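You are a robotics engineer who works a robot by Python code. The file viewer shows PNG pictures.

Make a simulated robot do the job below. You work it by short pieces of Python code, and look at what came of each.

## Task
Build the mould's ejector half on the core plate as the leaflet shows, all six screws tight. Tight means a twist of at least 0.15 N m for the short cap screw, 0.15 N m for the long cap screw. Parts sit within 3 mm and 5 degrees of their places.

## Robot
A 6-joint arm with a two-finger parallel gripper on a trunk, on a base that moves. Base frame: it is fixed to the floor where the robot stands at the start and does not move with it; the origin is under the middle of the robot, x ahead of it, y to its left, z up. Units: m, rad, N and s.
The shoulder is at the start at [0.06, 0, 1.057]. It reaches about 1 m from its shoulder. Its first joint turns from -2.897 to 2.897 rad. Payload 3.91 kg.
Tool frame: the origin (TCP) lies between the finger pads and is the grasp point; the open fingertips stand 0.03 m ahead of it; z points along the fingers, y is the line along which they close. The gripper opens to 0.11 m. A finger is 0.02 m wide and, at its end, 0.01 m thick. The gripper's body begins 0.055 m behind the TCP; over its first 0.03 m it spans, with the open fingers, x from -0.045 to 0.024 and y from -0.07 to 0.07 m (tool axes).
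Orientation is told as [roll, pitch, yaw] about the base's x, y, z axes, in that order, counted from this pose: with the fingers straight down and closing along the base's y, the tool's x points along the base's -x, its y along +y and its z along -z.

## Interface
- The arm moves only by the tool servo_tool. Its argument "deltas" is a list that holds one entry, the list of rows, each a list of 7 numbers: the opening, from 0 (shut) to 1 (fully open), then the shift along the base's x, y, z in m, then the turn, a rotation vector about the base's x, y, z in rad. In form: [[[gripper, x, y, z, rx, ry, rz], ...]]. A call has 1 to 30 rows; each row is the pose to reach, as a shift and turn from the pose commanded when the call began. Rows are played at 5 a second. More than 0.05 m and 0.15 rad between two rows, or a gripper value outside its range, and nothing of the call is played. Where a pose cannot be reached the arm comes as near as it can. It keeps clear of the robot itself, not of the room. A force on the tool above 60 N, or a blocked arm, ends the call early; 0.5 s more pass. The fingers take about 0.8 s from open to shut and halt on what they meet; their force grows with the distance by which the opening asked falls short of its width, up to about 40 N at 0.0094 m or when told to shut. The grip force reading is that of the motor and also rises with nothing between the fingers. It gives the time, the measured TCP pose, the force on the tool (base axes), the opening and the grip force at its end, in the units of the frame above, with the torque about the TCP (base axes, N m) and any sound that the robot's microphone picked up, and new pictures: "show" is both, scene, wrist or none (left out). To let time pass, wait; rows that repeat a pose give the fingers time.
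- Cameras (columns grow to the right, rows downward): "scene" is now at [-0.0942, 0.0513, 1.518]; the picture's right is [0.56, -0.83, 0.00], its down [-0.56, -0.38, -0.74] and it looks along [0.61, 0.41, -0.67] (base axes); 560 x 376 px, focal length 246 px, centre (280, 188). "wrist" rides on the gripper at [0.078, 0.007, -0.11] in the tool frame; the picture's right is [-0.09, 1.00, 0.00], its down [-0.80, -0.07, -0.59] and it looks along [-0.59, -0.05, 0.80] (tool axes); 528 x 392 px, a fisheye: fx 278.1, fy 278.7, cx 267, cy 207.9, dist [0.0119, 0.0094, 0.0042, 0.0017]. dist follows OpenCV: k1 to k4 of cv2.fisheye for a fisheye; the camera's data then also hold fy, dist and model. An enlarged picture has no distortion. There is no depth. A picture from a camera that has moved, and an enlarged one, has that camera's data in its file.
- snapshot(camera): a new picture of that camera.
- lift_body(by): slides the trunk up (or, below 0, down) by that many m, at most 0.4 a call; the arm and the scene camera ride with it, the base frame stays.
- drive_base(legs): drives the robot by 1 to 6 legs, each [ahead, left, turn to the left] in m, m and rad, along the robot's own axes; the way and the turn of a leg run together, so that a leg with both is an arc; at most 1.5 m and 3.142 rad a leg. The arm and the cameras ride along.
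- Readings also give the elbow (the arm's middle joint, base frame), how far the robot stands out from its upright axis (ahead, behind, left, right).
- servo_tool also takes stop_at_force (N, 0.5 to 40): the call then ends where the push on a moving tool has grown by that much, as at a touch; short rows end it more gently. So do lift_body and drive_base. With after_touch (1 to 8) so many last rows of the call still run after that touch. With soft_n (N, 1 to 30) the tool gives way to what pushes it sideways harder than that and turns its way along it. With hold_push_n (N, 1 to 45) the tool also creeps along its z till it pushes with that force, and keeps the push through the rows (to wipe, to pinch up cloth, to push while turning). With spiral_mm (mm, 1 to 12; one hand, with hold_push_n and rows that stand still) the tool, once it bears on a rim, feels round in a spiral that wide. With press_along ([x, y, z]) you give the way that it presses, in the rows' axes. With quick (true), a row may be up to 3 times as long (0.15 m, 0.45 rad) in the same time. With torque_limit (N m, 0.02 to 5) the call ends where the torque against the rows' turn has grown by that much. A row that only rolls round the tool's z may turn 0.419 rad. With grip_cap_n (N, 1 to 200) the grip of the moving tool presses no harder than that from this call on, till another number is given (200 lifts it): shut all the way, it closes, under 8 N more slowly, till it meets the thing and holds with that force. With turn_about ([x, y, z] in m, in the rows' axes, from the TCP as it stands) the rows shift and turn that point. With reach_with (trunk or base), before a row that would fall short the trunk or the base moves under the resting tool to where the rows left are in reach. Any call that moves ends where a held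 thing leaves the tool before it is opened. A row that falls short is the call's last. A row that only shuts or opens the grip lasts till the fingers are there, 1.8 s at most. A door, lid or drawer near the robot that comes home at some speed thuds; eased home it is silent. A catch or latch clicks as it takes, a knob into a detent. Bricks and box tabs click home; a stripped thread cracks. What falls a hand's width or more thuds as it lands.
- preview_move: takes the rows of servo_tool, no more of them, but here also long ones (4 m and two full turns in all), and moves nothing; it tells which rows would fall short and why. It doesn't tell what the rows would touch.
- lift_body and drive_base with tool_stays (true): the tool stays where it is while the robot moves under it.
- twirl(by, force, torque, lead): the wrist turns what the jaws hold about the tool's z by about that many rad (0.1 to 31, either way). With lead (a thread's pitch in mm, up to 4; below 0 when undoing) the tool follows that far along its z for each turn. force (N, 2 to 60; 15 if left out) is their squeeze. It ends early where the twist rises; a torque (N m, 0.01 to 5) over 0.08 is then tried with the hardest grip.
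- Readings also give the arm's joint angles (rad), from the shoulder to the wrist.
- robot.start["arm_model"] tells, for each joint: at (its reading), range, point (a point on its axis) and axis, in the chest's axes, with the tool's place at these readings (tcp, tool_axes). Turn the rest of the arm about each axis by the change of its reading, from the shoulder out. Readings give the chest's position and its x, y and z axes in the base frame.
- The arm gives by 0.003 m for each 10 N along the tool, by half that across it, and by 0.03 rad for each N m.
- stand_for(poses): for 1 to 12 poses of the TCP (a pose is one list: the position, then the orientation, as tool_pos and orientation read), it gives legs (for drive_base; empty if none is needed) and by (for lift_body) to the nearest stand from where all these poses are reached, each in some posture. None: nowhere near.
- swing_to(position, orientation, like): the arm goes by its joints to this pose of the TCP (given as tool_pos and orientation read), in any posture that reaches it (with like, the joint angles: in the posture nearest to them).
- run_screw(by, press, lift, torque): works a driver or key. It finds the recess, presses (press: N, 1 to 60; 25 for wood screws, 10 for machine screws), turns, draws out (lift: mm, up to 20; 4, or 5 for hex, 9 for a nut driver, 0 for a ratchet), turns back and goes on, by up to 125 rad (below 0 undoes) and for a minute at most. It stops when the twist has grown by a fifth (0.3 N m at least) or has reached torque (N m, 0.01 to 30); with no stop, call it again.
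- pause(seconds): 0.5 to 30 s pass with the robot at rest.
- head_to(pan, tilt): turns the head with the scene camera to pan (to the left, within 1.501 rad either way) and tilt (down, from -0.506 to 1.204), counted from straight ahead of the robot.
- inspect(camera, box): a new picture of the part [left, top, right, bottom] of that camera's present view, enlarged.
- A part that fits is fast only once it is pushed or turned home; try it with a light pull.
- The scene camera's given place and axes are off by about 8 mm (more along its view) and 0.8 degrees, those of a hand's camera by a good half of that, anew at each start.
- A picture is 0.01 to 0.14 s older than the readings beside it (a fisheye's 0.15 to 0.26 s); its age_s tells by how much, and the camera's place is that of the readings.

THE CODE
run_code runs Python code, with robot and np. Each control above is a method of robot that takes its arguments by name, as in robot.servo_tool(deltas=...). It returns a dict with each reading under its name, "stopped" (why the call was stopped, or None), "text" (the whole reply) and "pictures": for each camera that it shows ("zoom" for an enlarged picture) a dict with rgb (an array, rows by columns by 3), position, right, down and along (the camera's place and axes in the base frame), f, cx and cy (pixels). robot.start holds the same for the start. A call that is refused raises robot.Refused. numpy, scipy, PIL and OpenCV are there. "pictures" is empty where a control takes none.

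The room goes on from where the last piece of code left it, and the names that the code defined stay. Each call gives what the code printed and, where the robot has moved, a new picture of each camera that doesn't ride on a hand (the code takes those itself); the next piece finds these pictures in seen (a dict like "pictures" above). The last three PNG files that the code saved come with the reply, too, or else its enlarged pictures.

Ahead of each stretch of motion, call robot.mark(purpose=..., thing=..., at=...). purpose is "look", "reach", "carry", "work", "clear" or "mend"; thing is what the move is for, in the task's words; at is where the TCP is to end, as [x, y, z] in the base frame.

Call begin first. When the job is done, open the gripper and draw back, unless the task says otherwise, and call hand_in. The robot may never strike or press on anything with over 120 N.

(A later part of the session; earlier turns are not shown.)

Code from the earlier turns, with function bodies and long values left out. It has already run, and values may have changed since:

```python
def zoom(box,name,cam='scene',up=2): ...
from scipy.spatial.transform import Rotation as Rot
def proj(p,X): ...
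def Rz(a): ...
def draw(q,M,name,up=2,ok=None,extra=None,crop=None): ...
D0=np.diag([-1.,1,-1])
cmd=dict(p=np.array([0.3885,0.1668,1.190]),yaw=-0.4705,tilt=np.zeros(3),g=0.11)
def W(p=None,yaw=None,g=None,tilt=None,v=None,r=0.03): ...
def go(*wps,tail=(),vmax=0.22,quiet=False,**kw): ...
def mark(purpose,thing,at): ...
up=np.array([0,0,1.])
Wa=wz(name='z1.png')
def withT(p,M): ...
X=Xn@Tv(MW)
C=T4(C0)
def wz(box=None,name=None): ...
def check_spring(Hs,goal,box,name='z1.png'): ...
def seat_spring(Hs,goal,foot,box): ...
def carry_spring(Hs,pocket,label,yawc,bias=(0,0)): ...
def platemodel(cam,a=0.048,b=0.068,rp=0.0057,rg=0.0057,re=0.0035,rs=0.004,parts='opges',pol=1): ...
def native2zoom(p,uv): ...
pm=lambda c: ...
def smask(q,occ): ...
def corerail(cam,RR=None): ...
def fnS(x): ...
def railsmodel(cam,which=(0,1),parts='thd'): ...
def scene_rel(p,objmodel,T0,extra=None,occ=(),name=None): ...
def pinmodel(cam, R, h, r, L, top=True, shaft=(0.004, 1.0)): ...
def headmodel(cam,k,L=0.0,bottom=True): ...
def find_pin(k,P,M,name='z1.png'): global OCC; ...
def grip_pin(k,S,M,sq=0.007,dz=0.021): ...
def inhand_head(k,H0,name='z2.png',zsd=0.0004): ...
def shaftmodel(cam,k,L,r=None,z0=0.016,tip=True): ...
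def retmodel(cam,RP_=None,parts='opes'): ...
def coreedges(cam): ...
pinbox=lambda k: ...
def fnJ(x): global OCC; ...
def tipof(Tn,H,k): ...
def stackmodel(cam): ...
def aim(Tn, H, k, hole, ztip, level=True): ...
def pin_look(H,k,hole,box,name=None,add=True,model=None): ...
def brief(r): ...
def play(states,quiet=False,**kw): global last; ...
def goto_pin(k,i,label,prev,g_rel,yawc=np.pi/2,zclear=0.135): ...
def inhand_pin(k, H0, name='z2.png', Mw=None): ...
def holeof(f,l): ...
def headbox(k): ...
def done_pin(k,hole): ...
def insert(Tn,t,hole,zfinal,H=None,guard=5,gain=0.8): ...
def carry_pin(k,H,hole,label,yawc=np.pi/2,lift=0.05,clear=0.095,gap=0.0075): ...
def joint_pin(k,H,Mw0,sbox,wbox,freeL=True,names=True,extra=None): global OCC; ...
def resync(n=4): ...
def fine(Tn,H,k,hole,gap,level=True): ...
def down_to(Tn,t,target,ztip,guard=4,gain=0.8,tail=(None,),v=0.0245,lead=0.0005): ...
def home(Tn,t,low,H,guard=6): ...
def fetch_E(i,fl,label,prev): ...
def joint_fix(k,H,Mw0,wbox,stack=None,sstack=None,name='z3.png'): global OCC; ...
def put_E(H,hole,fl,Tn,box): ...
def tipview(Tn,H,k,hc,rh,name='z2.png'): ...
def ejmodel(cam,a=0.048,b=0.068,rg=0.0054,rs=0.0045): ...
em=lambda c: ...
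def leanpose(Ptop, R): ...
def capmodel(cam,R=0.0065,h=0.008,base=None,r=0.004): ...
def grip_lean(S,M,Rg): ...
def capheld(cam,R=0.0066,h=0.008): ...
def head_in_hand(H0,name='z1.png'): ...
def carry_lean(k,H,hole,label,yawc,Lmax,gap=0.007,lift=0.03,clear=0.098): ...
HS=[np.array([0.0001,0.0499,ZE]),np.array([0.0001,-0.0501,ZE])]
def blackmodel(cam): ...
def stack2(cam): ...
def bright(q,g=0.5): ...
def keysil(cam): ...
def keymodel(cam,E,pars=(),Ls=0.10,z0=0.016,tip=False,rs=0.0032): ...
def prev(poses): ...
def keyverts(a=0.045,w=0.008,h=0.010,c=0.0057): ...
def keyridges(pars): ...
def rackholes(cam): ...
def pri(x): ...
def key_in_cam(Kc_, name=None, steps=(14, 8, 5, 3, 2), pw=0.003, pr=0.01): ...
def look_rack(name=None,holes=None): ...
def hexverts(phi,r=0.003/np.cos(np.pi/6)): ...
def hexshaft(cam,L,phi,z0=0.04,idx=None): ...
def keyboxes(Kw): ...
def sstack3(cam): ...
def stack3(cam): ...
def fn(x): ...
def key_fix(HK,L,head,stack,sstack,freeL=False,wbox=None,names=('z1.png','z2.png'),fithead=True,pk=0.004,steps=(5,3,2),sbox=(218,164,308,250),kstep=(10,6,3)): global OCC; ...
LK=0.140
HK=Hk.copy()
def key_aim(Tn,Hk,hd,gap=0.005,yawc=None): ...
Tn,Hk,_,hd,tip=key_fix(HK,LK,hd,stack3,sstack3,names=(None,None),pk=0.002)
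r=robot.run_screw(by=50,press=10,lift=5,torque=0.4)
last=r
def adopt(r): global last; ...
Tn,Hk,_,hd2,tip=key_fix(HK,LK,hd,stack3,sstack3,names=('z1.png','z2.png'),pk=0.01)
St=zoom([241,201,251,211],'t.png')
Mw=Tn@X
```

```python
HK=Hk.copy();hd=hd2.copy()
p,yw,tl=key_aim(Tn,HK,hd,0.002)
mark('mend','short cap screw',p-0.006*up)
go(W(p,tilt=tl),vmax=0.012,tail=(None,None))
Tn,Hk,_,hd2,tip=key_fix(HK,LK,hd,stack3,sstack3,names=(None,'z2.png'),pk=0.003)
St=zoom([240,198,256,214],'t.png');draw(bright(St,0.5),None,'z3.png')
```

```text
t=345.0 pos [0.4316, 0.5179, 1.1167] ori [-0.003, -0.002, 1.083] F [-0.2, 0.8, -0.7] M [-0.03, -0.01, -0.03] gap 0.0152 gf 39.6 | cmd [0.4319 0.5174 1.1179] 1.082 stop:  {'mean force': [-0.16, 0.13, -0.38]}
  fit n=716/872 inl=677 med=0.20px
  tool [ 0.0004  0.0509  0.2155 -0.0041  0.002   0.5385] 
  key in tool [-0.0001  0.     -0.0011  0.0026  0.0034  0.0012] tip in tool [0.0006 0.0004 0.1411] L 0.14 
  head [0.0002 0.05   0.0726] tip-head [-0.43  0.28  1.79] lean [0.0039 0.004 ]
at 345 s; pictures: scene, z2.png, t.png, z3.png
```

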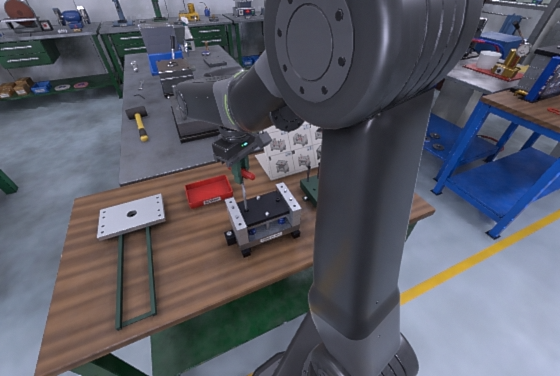

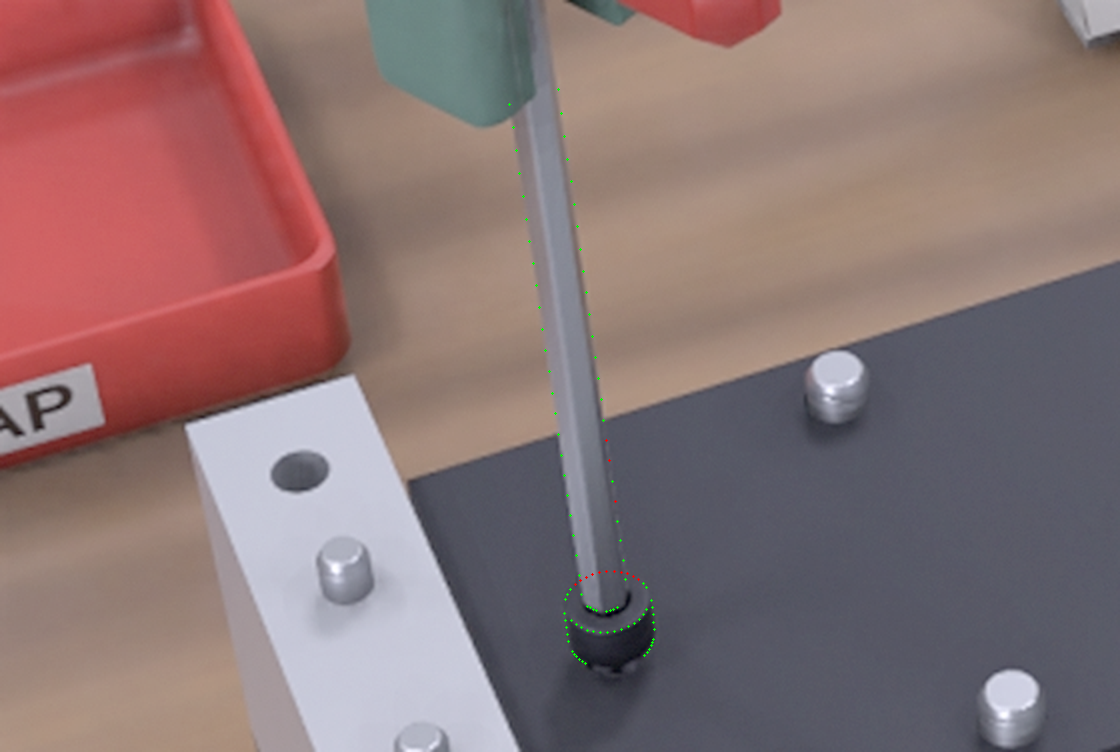

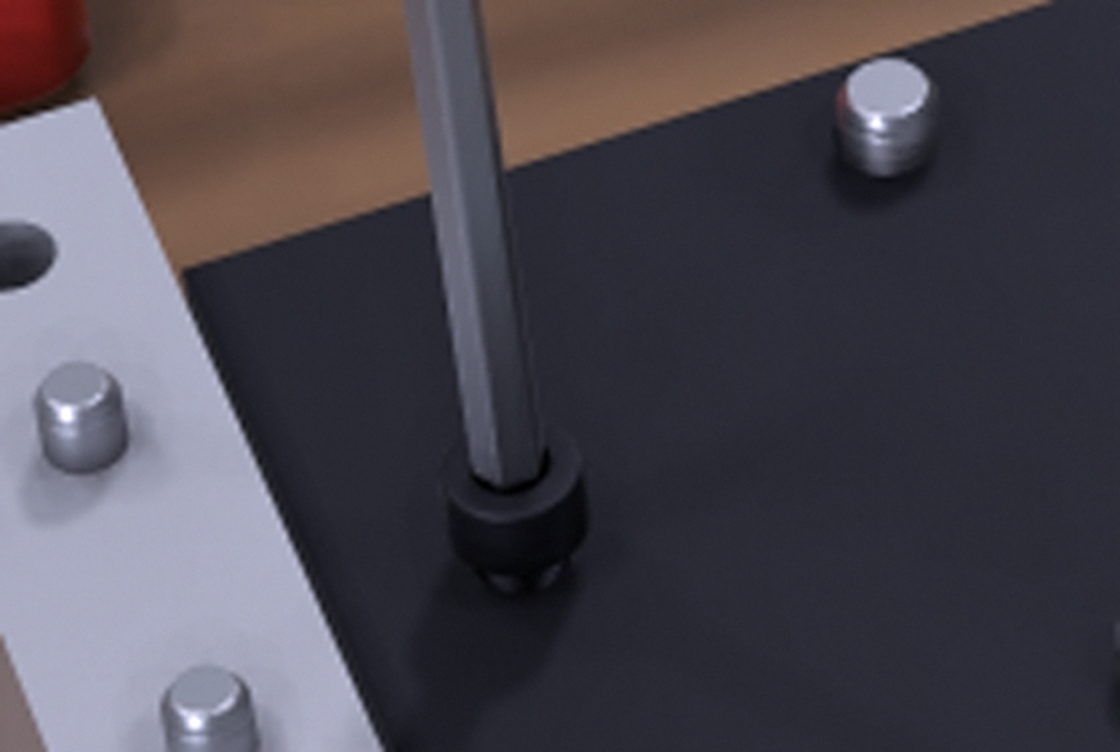

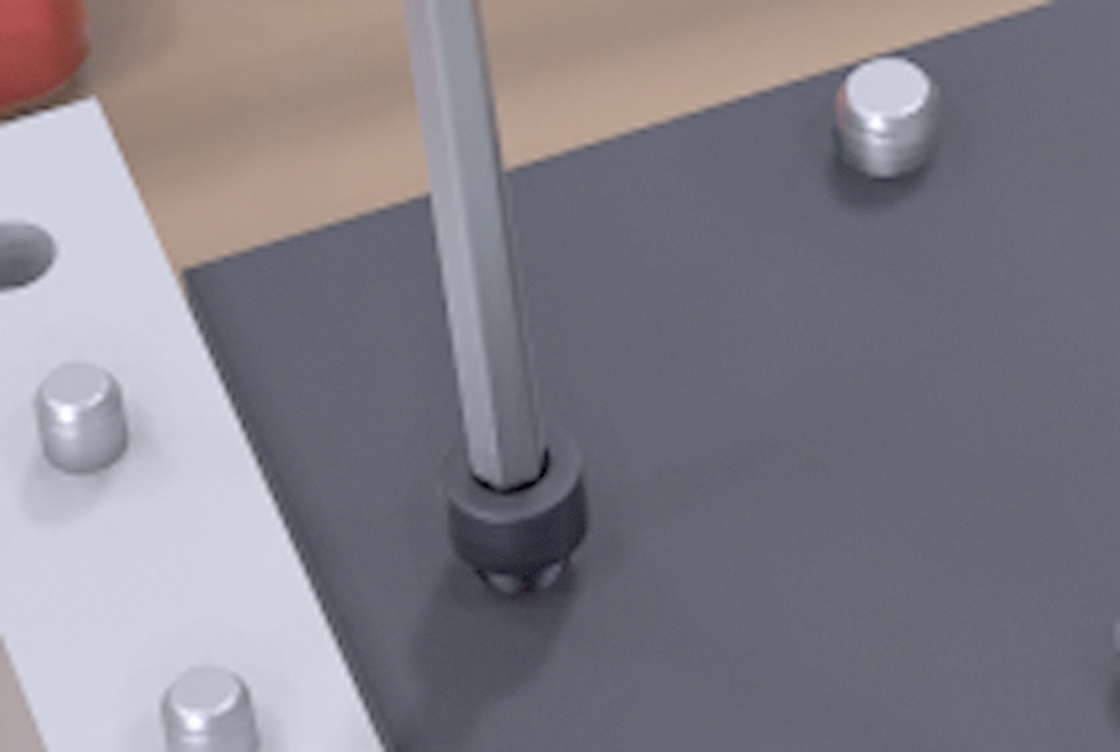

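```python
HK=Hk.copy()
d=C[:3,:3]@np.array([0.0004,-0.0002,0])
r=go(W(cmd['p']+d-0.0005*up,r=0,v=0.004),W(cmd['p']+d-0.0065*up),vmax=0.006,stop_at_force=3,tail=(None,None))
Tn,Hk,_,hd2,tip=key_fix(HK,LK,hd,stack3,sstack3,names=(None,None),pk=0.003)
St=zoom([240,198,256,214],'t.png');draw(bright(St,0.5),None,'z3.png')
```

```text
STOPPED stopped in row 8: the force on the tool changed by as much as was asked; the commanded pose now lies on the row's line, as far along as the tool got
t=347.0 pos [0.432, 0.5184, 1.1116] ori [-0.002, -0.004, 1.081] F [-0.2, 0.4, -1.5] M [0.08, 0.04, 0.0] gap 0.0152 gf 39.3 | cmd [0.4324 0.5175 1.1116] 1.082 stop: stopped in row 8: the force on the tool changed by as much as was aske {'mean force': [-1.83, 1.37, 2.07]}
  fit n=711/872 inl=683 med=0.20px
  tool [ 0.0008  0.0502  0.2106 -0.0024  0.0006  0.5382] 
  key in tool [-0.0001  0.     -0.0011  0.003   0.0047  0.0013] tip in tool [0.0008 0.0005 0.1411] L 0.14 
  head [0.0001 0.0499 0.0728] tip-head [-0.17 -0.05 -3.4 ] lean [0.0049 0.0022]
at 347 s; pictures: scene, t.png, z3.png
```

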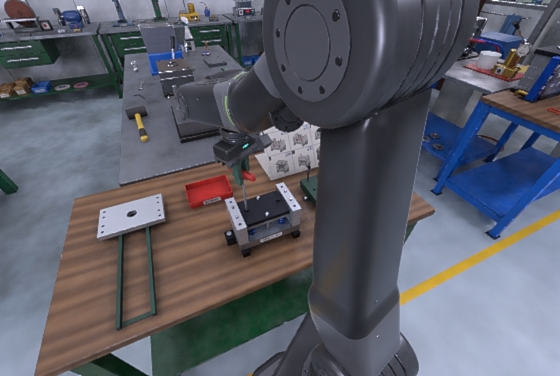

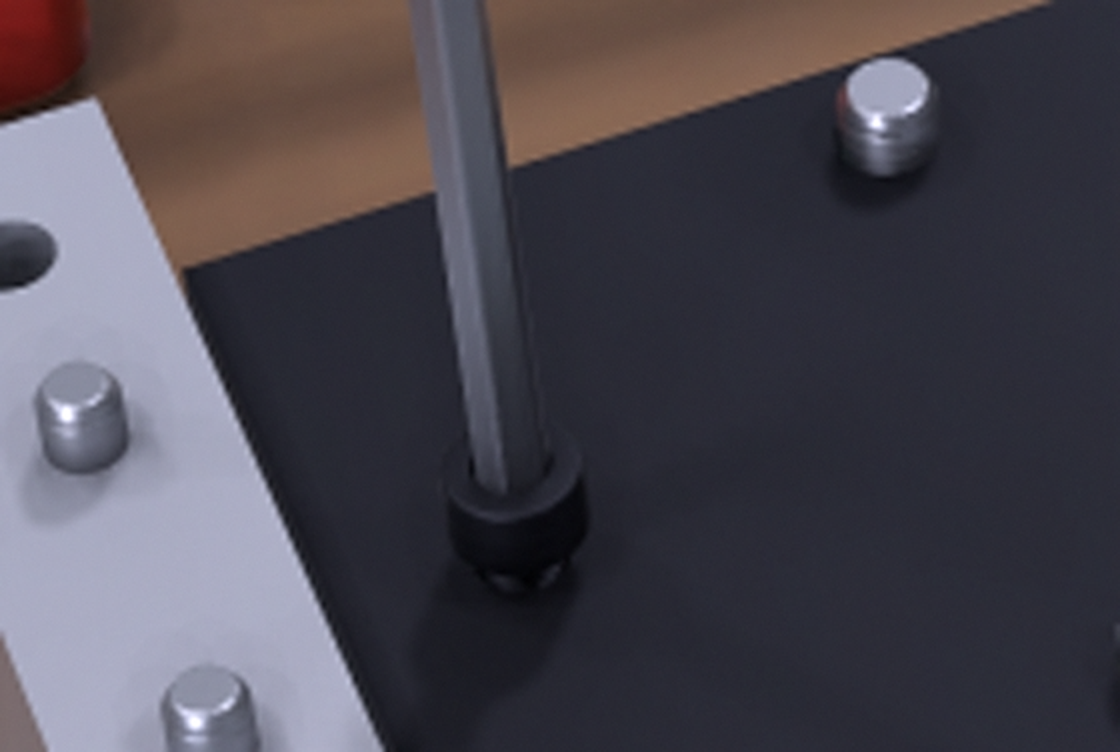

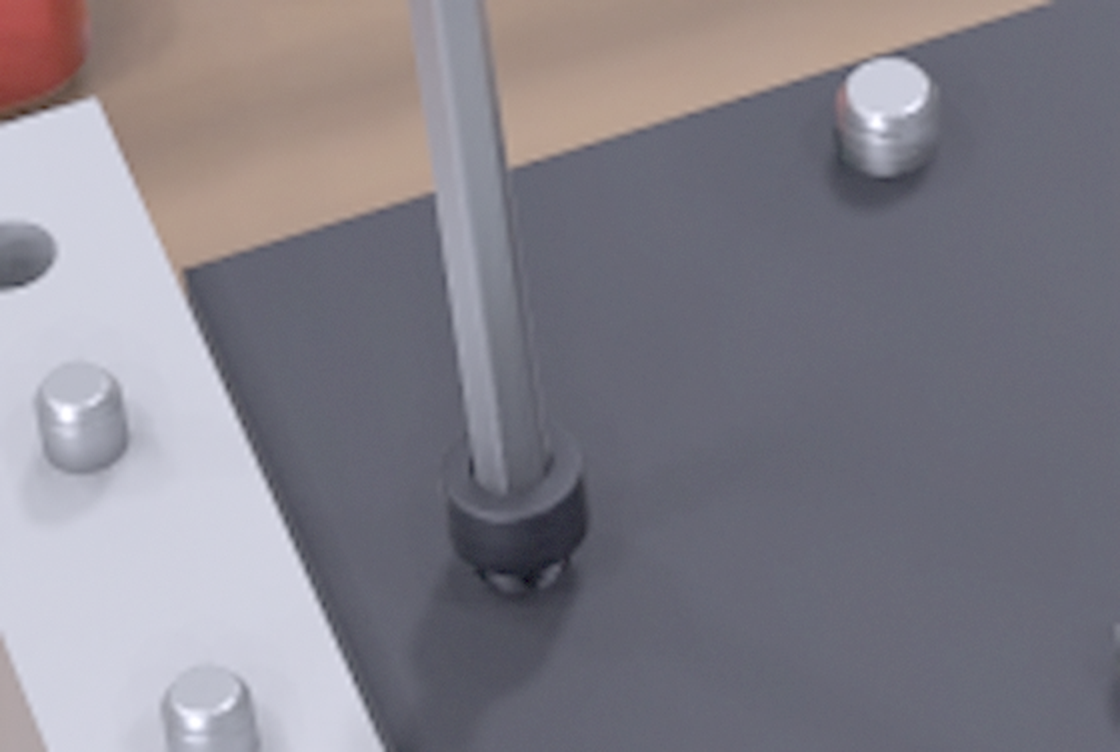

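```python
HK=Hk.copy()
def ramp(total,step=0.4,first=0.14):
    n=int(np.ceil(abs(total)/step))+2
    while True:
        w=np.minimum(1,np.minimum(np.arange(1,n+1),np.arange(n,0,-1))*max(first/step,1e-3)*1.0);w=w/w.sum()*abs(total)
        if w.max()<=step+1e-9:return np.sign(total)*np.cumsum(w)
        n+=1
def tipvec():
    R=Rot.from_euler('xyz',last['orientation']).as_matrix()@D0;return R@(HK@[0,0,-LK,1])[:3]
def turn(total,step=0.4,about=True,**kw):
    # clockwise from above for total>0, about the upright line through the key's tip
    global last
    an=ramp(total,step,min(0.14,step));rows=[[0.0,0,0,0,0,0,float(-a)] for a in an];j0=last['joint angles'][-1];tv=tipvec()
    if about:kw['turn_about']=[float(a) for a in tv]
    r=robot.servo_tool(deltas=[rows],**kw);last=r;done=total if not r['stopped'] else r['joint angles'][-1]-j0
    Rr=Rz(-done);cmd['yaw']-=done;cmd['tilt']=Rr@cmd['tilt']
    if about:cmd['p']=cmd['p']+tv-Rr@tv
    brief(r);print('   j6',r['joint angles'][-1],'turned',round(done,3));return r
mark('work','short cap screw',cmd['p']-0.004*up)
print(ramp(3.0,0.3))
r=turn(3.0,0.3,hold_push_n=6,torque_limit=0.2)
print(r['text'])
St=zoom([240,198,256,214],'t.png');draw(bright(St,0.5),None,'z3.png');w0=wz(None,'z1.png')
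```

```text
[0.1296 0.3889 0.6667 0.9444 1.2222 1.5    1.7778 2.0556 2.3333 2.6111 2.8704 3.    ]
t=349.9 pos [0.432, 0.5171, 1.1115] ori [0.003, -0.005, -1.918] F [-0.5, 0.0, 6.1] M [-0.01, 0.11, 0.0] gap 0.0152 gf 40.4 | cmd [0.4319 0.5172 1.1116] -1.918 stop:  {}
   j6 2.709 turned 3.0
clock: 349.9
tool_pos: [0.432, 0.5171, 1.1115]
orientation: [0.003, -0.005, -1.918]
contact_force: [-0.5, 0.0, 6.1]
moment: [-0.01, 0.11, 0.0]
finger_gap: 0.0152
finger_force: 40.4
joint angles: [-1.258, 0.396, 0.0, 1.484, -0.005, 1.265, 2.709]
elbow: [0.1538, 0.329, 1.4721]
joints allow a turn about the tool's z of: [0.175, -5.585]
trunk travel left (down, up): [-0.472, 0.068]
robot x, y, heading: [0.0175, 0.2721, -0.472]
stands out: [0.318, 0.28, 0.509, 0.28]
chest position: [0.0157, 0.2743, 1.0556]
chest axes: [[0.8919, -0.4522, 0.0003], [0.4522, 0.8919, -0.0008], [0.0001, 0.0009, 1.0]]
head pan, tilt: [0.593, 0.735]
at 350 s; pictures: scene, t.png, z3.png, z1.png
```

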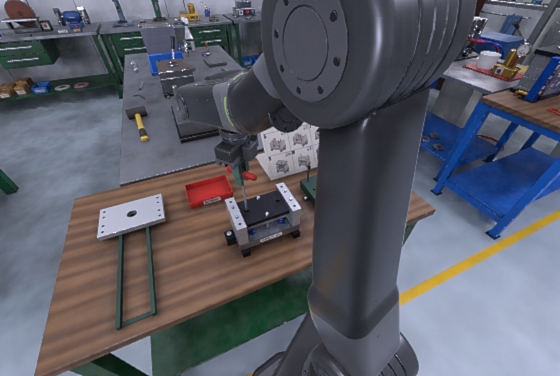

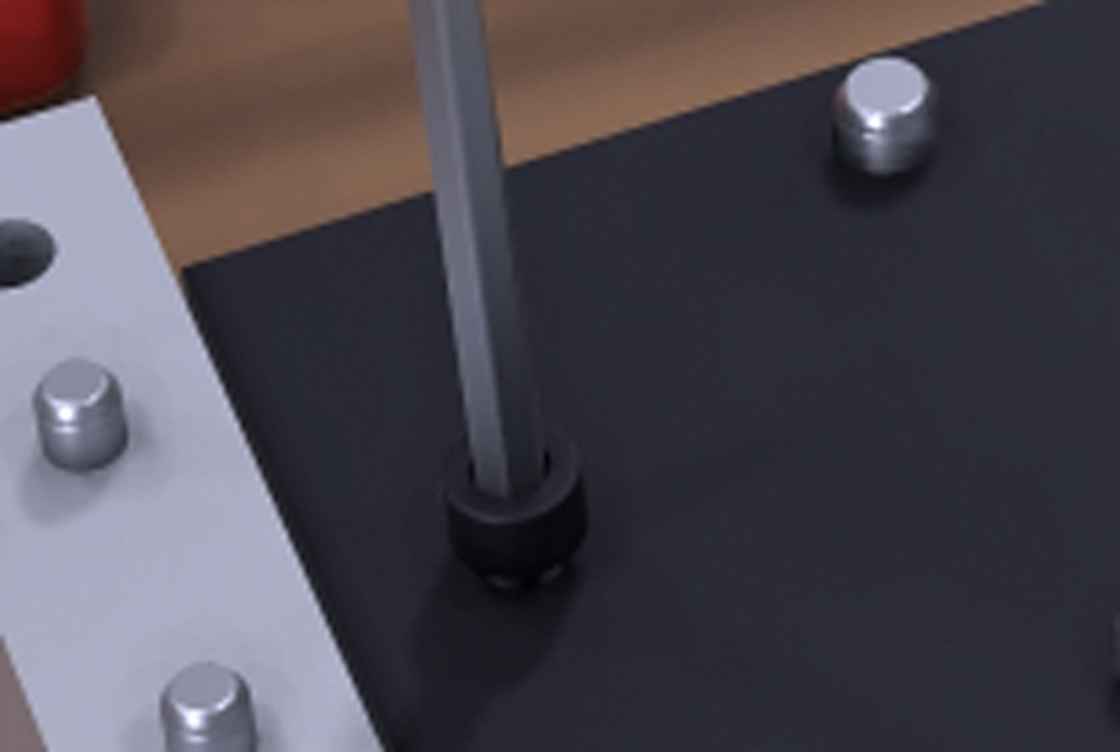

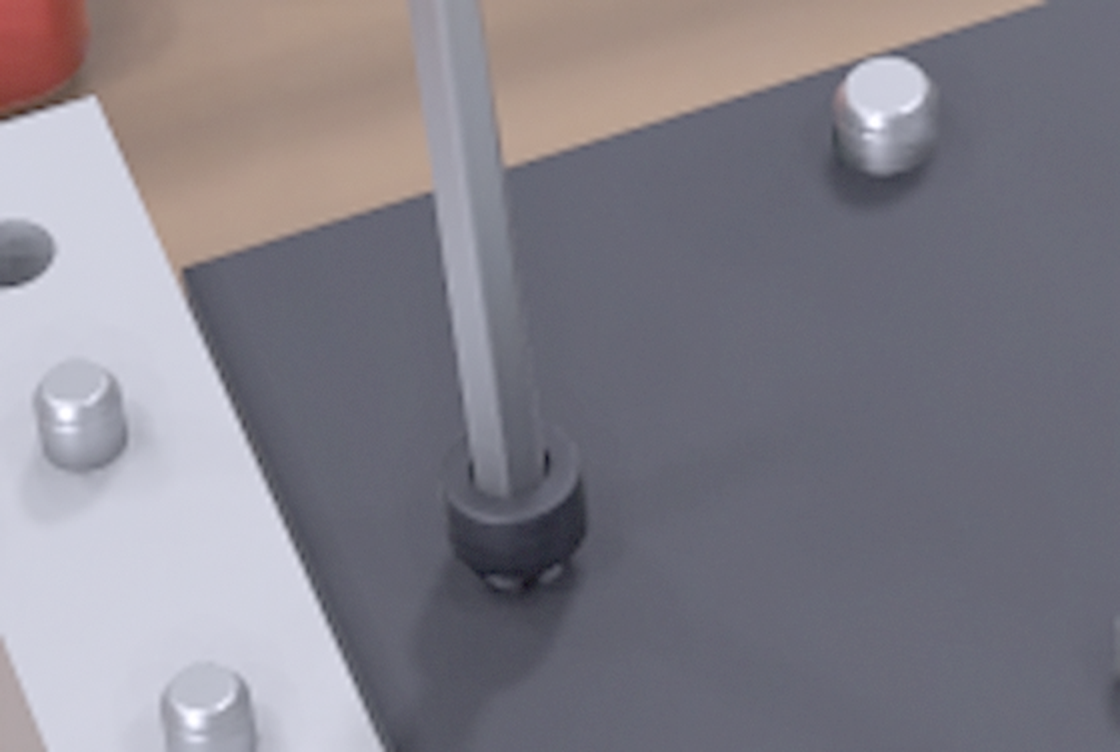

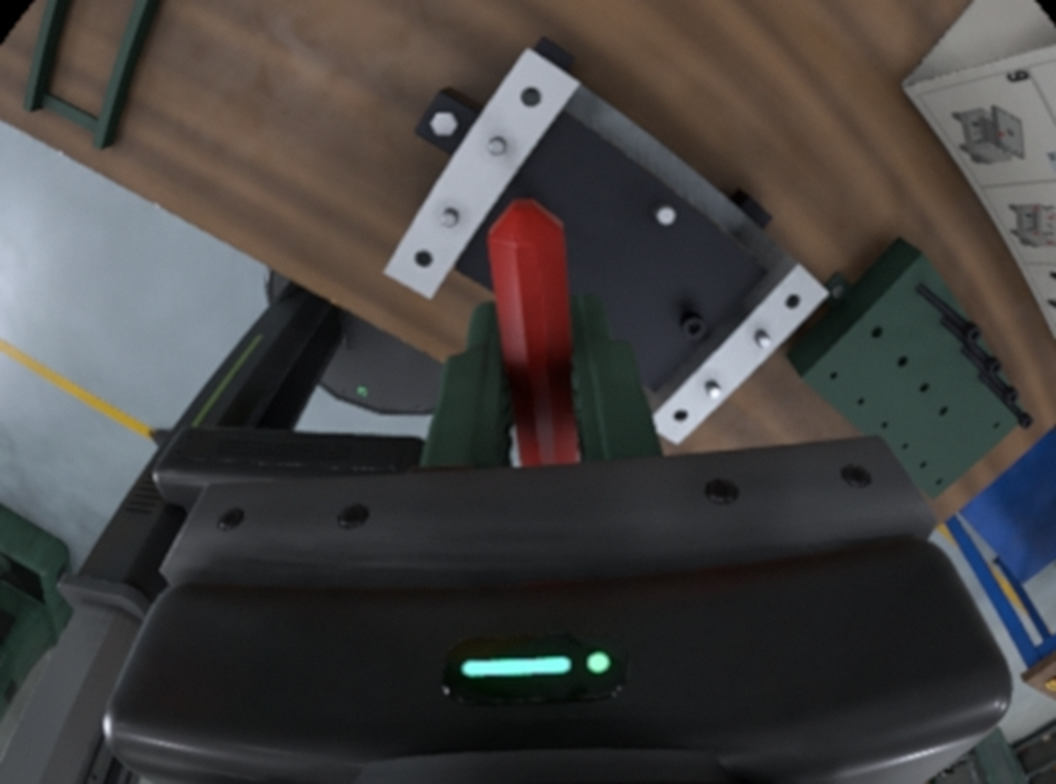

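```python
def windback(total=5*np.pi/3+0.03,lift=0.0075,extra=(0,0,0),tail=2):
    global last
    an=ramp(total,0.41,0.14);tv=tipvec();e=np.array(extra,float)
    rows=[[0.0,0,0,float(lift*k),0,0,0] for k in (0.4,0.85,1.0)]+[[0.0,0,0,float(lift),0,0,float(a)] for a in an]
    rows+=[[0.0,float(e[0]),float(e[1]),float(lift+e[2]),0,0,float(total)]]*tail
    r=robot.servo_tool(deltas=[rows],turn_about=[float(a) for a in tv]);last=r
    Rr=Rz(total);cmd['yaw']+=total;cmd['tilt']=Rr@cmd['tilt'];cmd['p']=cmd['p']+tv-Rr@tv+e;cmd['p'][2]=r['tool_pos'][2]
    brief(r);print('   j6',r['joint angles'][-1]);return r
r=windback()
Tn,Hk,_,hd2,tip=key_fix(HK,LK,hd-0.0006*up,stack3,sstack3,names=('z1.png','z2.png'),pk=0.004)
```

```text
t=354.3 pos [0.4332, 0.5177, 1.1176] ori [0.0, -0.003, -2.936] F [0.4, -0.2, -0.9] M [-0.02, -0.01, 0.01] gap 0.0152 gf 40.1 | cmd [0.4325 0.5178 1.1176] 3.3479 stop:  {'mean force': [0.07, 0.09, -0.47]}
   j6 -2.562
  fit n=721/872 inl=683 med=0.20px
  tool [0.0012 0.0498 0.2146 0.0012 0.0004 2.8036] 
  key in tool [-0.0001 -0.0001 -0.0013 -0.0008  0.0066 -0.0017] tip in tool [ 0.001  -0.0002  0.1413] L 0.14 
  head [0.0002 0.05   0.0721] tip-head [ 2.07 -0.57  1.19] lean [-0.0064  0.0027]
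at 354 s; pictures: scene, t.png, z1.png, z2.png
```

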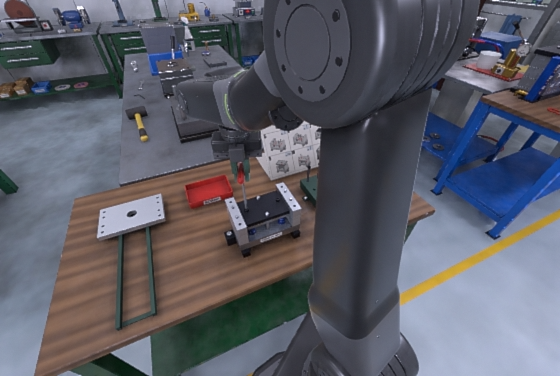

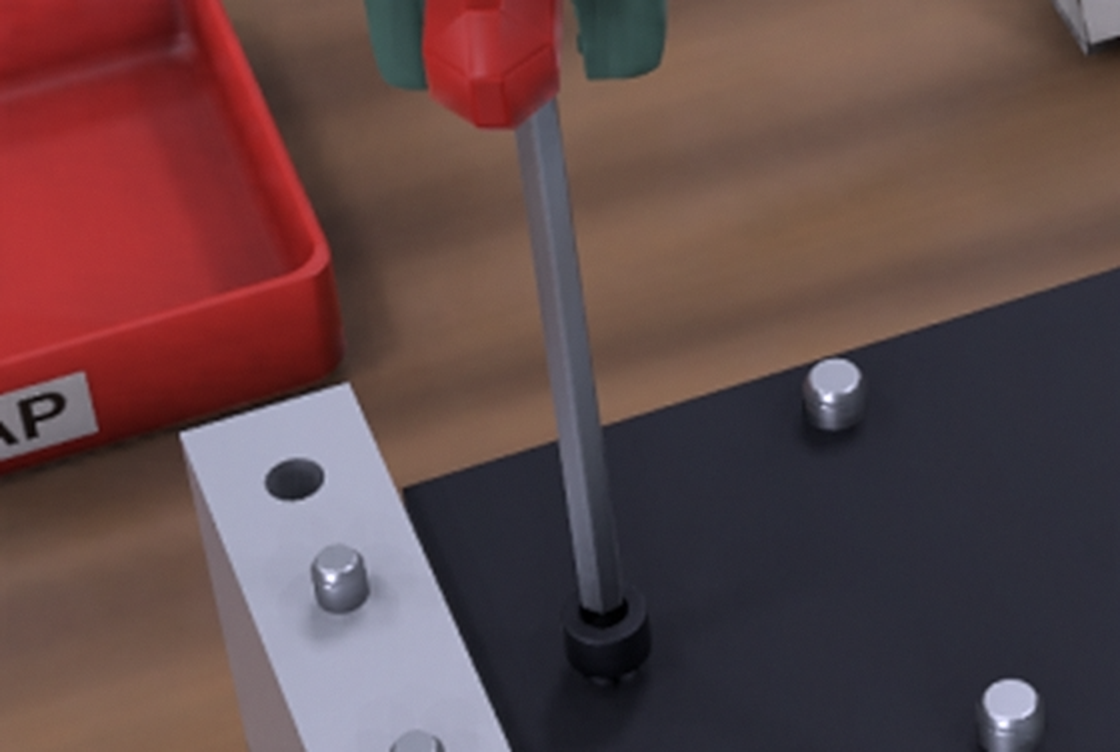

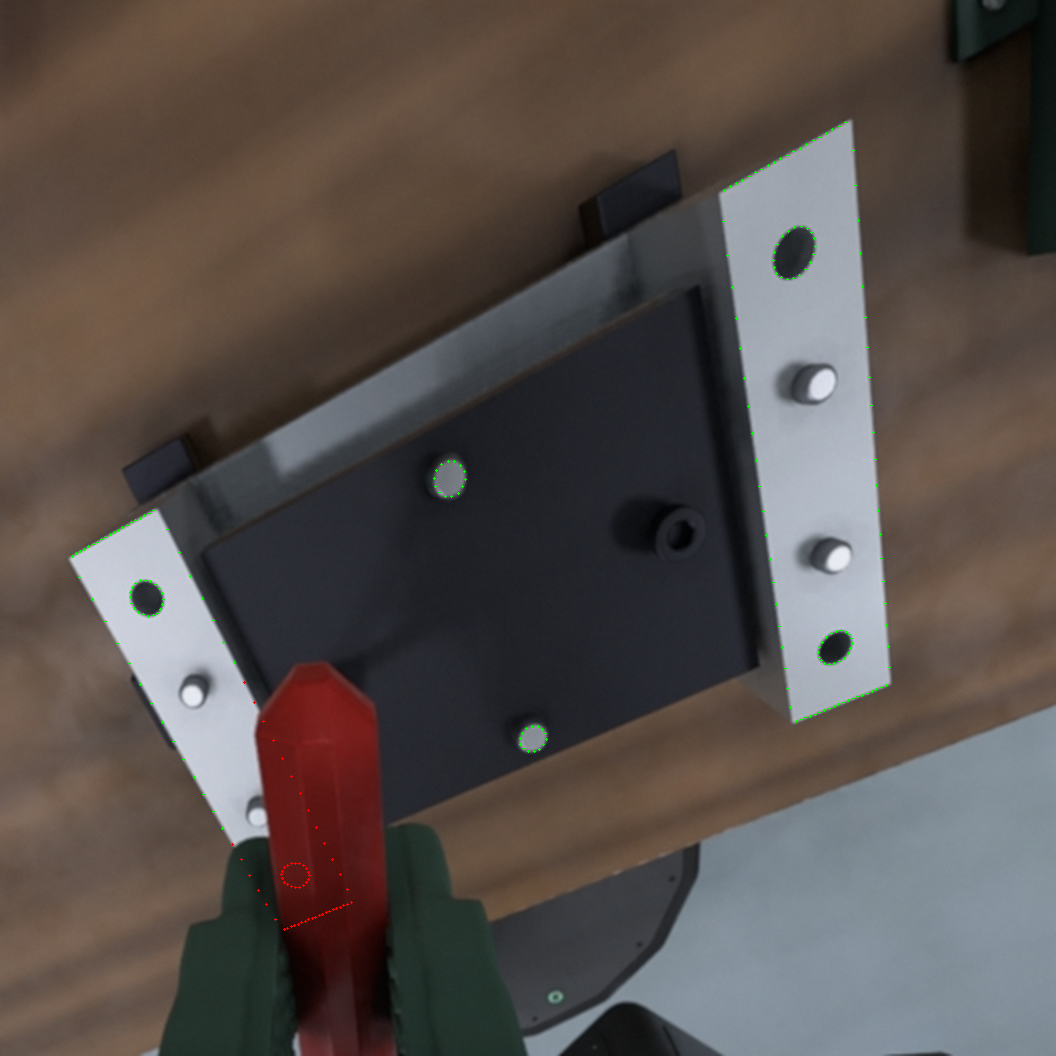

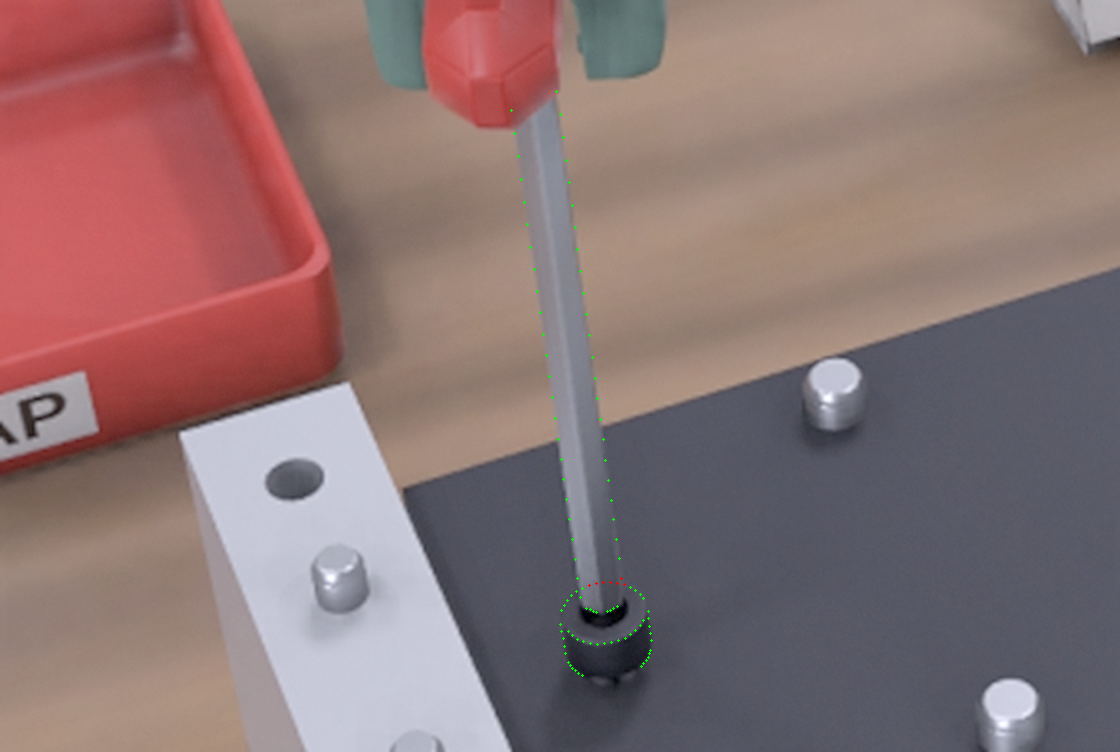

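```python
HK=Hk.copy();hd=hd2.copy()
def shift(d,rows=3,tail=1,**kw):
    global last
    d=np.array(d,float);ks=list((np.arange(rows)+1)/rows)+[1.0]*tail
    r=robot.servo_tool(deltas=[[[0.0]+[float(a*k) for a in d]+[0,0,0] for k in ks]],**kw);last=r;cmd['p']=cmd['p']+d
    if r['stopped']:cmd['p'][2]=r['tool_pos'][2]
    brief(r);return r
def enter(off,gain=0.8,depth=0.0042,guard=3):
    # down into the socket, taking out the last side offset on the first rows
    global last
    d=C[:3,:3]@np.r_[-off[:2]*gain,0];dz=off[2]+depth;n=max(3,int(np.ceil(dz/0.0014)))
    rows=[[0.0,float(d[0]),float(d[1]),float(-dz*(k+0.4)/(n+0.4)),0,0,0] for k in range(n+1)];rows.append(rows[-1])
    r=robot.servo_tool(deltas=[rows],stop_at_force=guard);last=r;cmd['p']=cmd['p']+d;cmd['p'][2]=r['tool_pos'][2];brief(r);return r
off=tip-hd
shift(C[:3,:3]@np.r_[-off[:2]*0.9,0.0003],rows=2,tail=2)
Tn,Hk,_,hd2,tip=key_fix(HK,LK,hd,stack3,sstack3,names=(None,None),pk=0.003);off=tip-hd2
if np.linalg.norm(off[:2])<0.0009:
    r=enter(off)
    Tn,Hk,_,hd2,tip=key_fix(HK,LK,hd,stack3,sstack3,names=(None,None),pk=0.003)
St=zoom([240,198,256,214],'t.png');draw(bright(St,0.5),None,'z3.png')
```

```text
t=355.1 pos [0.4316, 0.5178, 1.117] ori [0.002, -0.003, -2.936] F [-0.2, 0.1, -0.4] M [0.0, 0.0, -0.01] gap 0.0152 gf 39.3 | cmd [0.4306 0.5173 1.1179] 3.3479 stop:  {'mean force': [-0.64, 0.18, -0.69]}
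  fit n=716/872 inl=680 med=0.19px
  tool [-0.0008  0.0507  0.2149  0.0006  0.0003  2.8018] 
  key in tool [-0.0001 -0.0001 -0.0014  0.0001  0.006  -0.0016] tip in tool [ 0.0009 -0.      0.1414] L 0.14 
  head [0.0002 0.0499 0.0721] tip-head [-0.2   0.43  1.5 ] lean [-0.0057  0.0028]
t=356.4 pos [0.4302, 0.5168, 1.1154] ori [0.0, -0.003, -2.936] F [-0.1, -0.7, -0.9] M [0.01, -0.04, -0.01] gap 0.0152 gf 40.5 | cmd [0.4309 0.5171 1.1154] 3.3479 stop: stopped in row 4: the force on the tool changed by as much as was aske {}
  fit n=712/872 inl=680 med=0.19px
  tool [-0.0008  0.0503  0.2135 -0.      0.0002  2.8016] 
  key in tool [-0.0001 -0.     -0.0014 -0.0001  0.0066 -0.0015] tip in tool [ 0.001  -0.0001  0.1414] L 0.14 
  head [0.0002 0.0499 0.0719] tip-head [-0.04  0.06  0.27] lean [-0.0065  0.0022]
at 356 s; pictures: scene, t.png, z3.png
```

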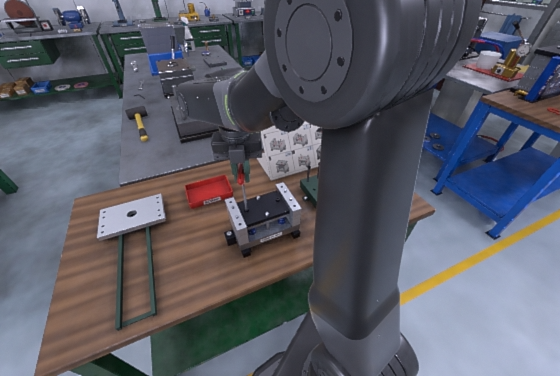

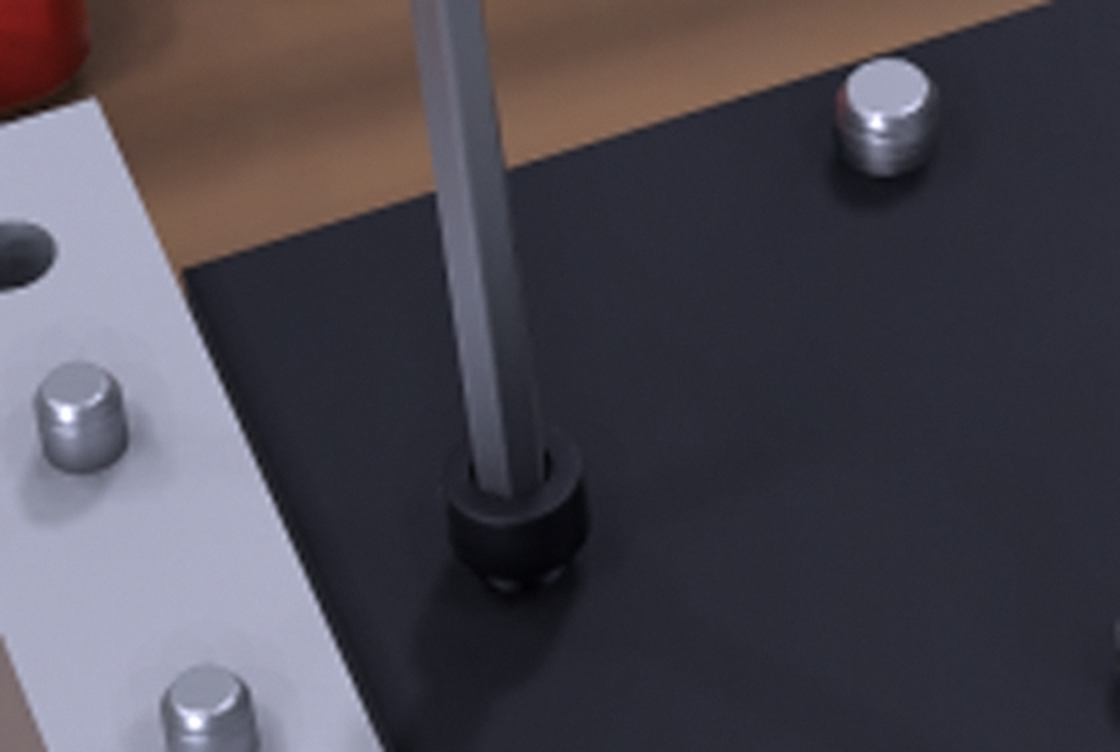

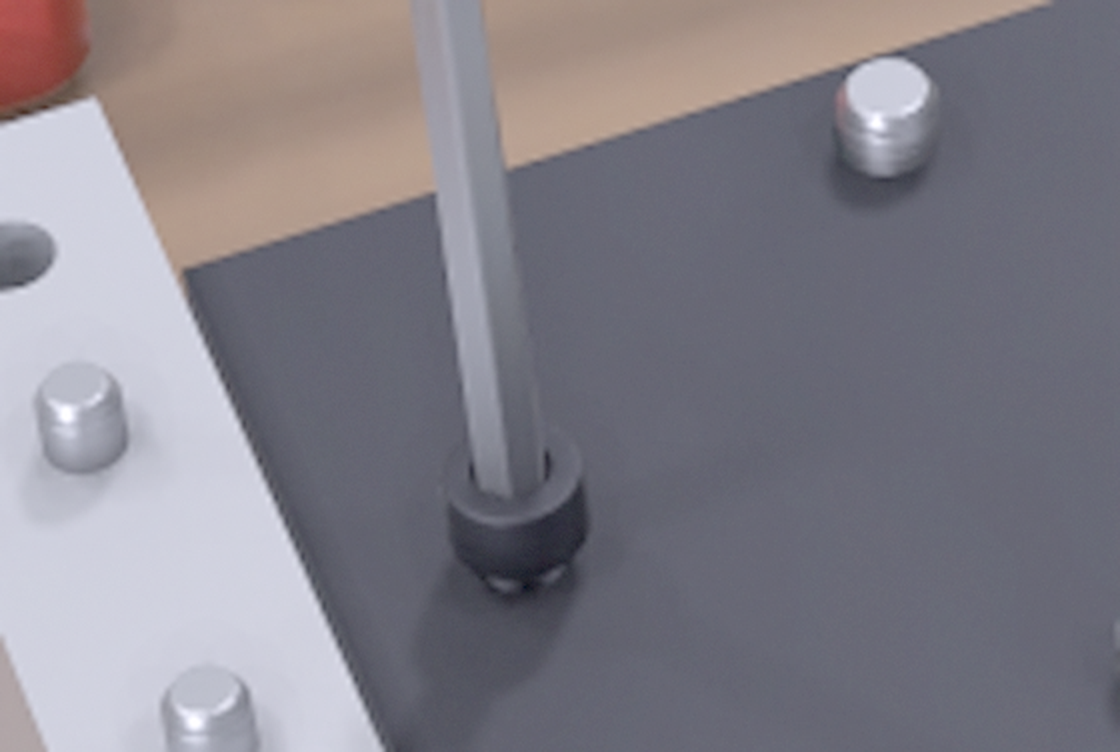

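```python
r=turn(-0.10,0.025,hold_push_n=4,torque_limit=0.2)
Tn,Hk,_,hd2,tip=key_fix(HK,LK,hd,stack3,sstack3,names=(None,None),pk=0.003)
St=zoom([240,198,256,214],'t.png');draw(bright(St,0.5),None,'z3.png')
```

```text
t=357.9 pos [0.4319, 0.5177, 1.1118] ori [-0.002, -0.004, -2.839] F [-1.1, 0.3, 4.0] M [-0.01, 0.09, 0.01] gap 0.0152 gf 40.0 | cmd [0.431  0.517  1.1154] 3.4479 stop:  {}
   j6 -2.66 turned -0.1
  fit n=716/872 inl=690 med=0.20px
  tool [-0.0006  0.0502  0.2097 -0.0001  0.      2.896 ] 
  key in tool [-0.     -0.0001 -0.0015 -0.0008  0.0053 -0.0022] tip in tool [ 0.0008 -0.0002  0.1415] L 0.14 
  head [0.0003 0.0501 0.072 ] tip-head [-0.06  0.03 -3.75] lean [-0.0054  0.0004]
at 358 s; pictures: scene, t.png, z3.png
```

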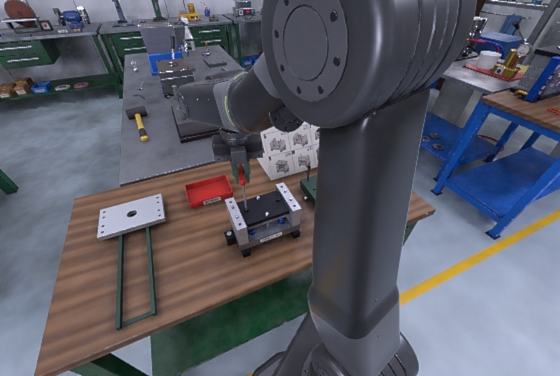

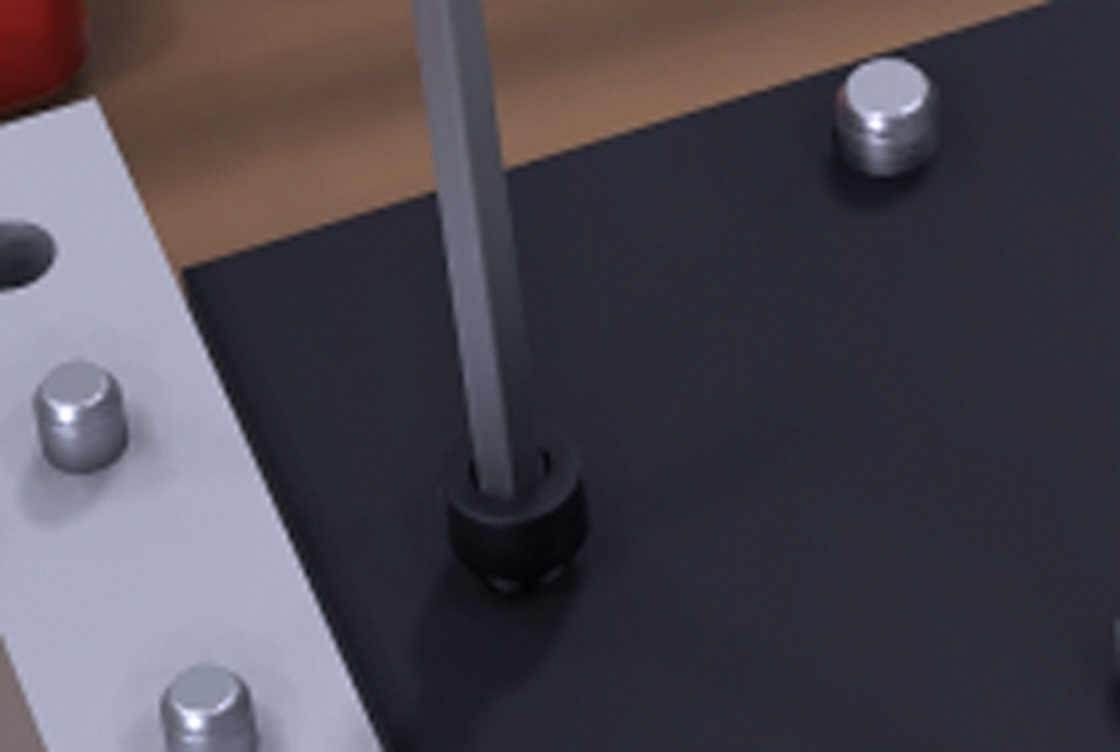

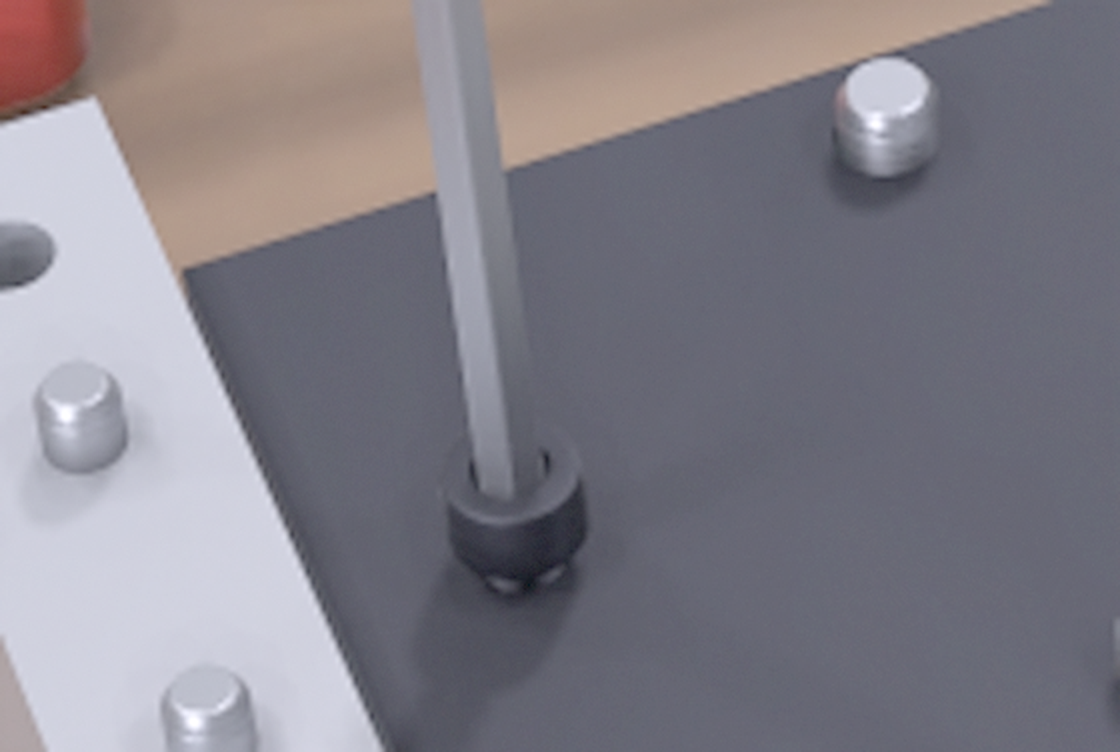

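```python
HK=Hk.copy()
ST=5*np.pi/3+0.12
def turn(total,step=0.4,tv=None,**kw):
    # clockwise from above for total>0, about the upright line through the key's tip
    global last,TV
    an=ramp(total,step,min(0.14,step));rows=[[0.0,0,0,0,0,0,float(-a)] for a in an];j0=last['joint angles'][-1];tv=tipvec() if tv is None else tv
    r=robot.servo_tool(deltas=[rows],turn_about=[float(a) for a in tv],**kw);last=r;done=total if not r['stopped'] else r['joint angles'][-1]-j0
    Rr=Rz(-done);cmd['yaw']-=done;cmd['tilt']=Rr@cmd['tilt'];cmd['p']=cmd['p']+tv-Rr@tv;cmd['p'][2]=r['tool_pos'][2];TV=Rr@tv
    brief(r);print('   j6',r['joint angles'][-1],'turned',round(done,3));return r
def windback(total=ST,lift=0.0078,extra=(0,0,0),tail=1):
    global last,TV
    an=ramp(total,0.41,0.14);tv=TV;e=np.array(extra,float)
    rows=[[0.0,0,0,float(lift*k),0,0,0] for k in (0.4,0.85,1.0)]+[[0.0,0,0,float(lift),0,0,float(a)] for a in an]
    rows+=[[0.0,float(e[0]),float(e[1]),float(lift+e[2]),0,0,float(total)]]*tail
    r=robot.servo_tool(deltas=[rows],turn_about=[float(a) for a in tv]);last=r
    Rr=Rz(total);cmd['yaw']+=total;cmd['tilt']=Rr@cmd['tilt'];cmd['p']=cmd['p']+tv-Rr@tv+e;cmd['p'][2]=r['tool_pos'][2];TV=Rr@tv
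    brief(r);print('   j6',r['joint angles'][-1]);return r
r=turn(ST,0.4,hold_push_n=6,torque_limit=0.2)
if not r['stopped']:
    hd=hd-0.00104*up
    r=windback(tail=2)
    Tn,Hk,_,hd2,tip=key_fix(HK,LK,hd,stack3,sstack3,names=(None,None),pk=0.003)
St=zoom([240,198,256,214],'t.png');draw(bright(St,0.5),None,'z3.png')
```

```text
t=361.9 pos [0.4323, 0.5185, 1.1096] ori [0.003, -0.011, -1.9] F [0.2, -0.4, 4.3] M [-0.05, 0.05, 0.01] gap 0.0152 gf 40.7 | cmd [0.4314 0.5172 1.1096] -1.908 stop:  {}
   j6 2.69 turned 5.356
t=366.3 pos [0.4305, 0.5174, 1.1161] ori [0.005, -0.001, -2.837] F [0.0, 0.2, -0.2] M [0.0, 0.03, 0.02] gap 0.0152 gf 40.5 | cmd [0.431  0.517  1.1161] 3.4479 stop:  {'mean force': [-0.07, -0.42, -0.45]}
   j6 -2.653
  fit n=717/872 inl=689 med=0.19px
  tool [ 0.0003  0.0512  0.214   0.0058 -0.0003  2.9042] 
  key in tool [-0.     -0.0001 -0.0015 -0.0002  0.0047 -0.0021] tip in tool [ 0.0007 -0.0001  0.1415] L 0.14 
  head [0.0002 0.0499 0.0708] tip-head [0.55 0.36 1.68] lean [-0.0029  0.0065]
at 366 s; pictures: scene, t.png, z3.png
```

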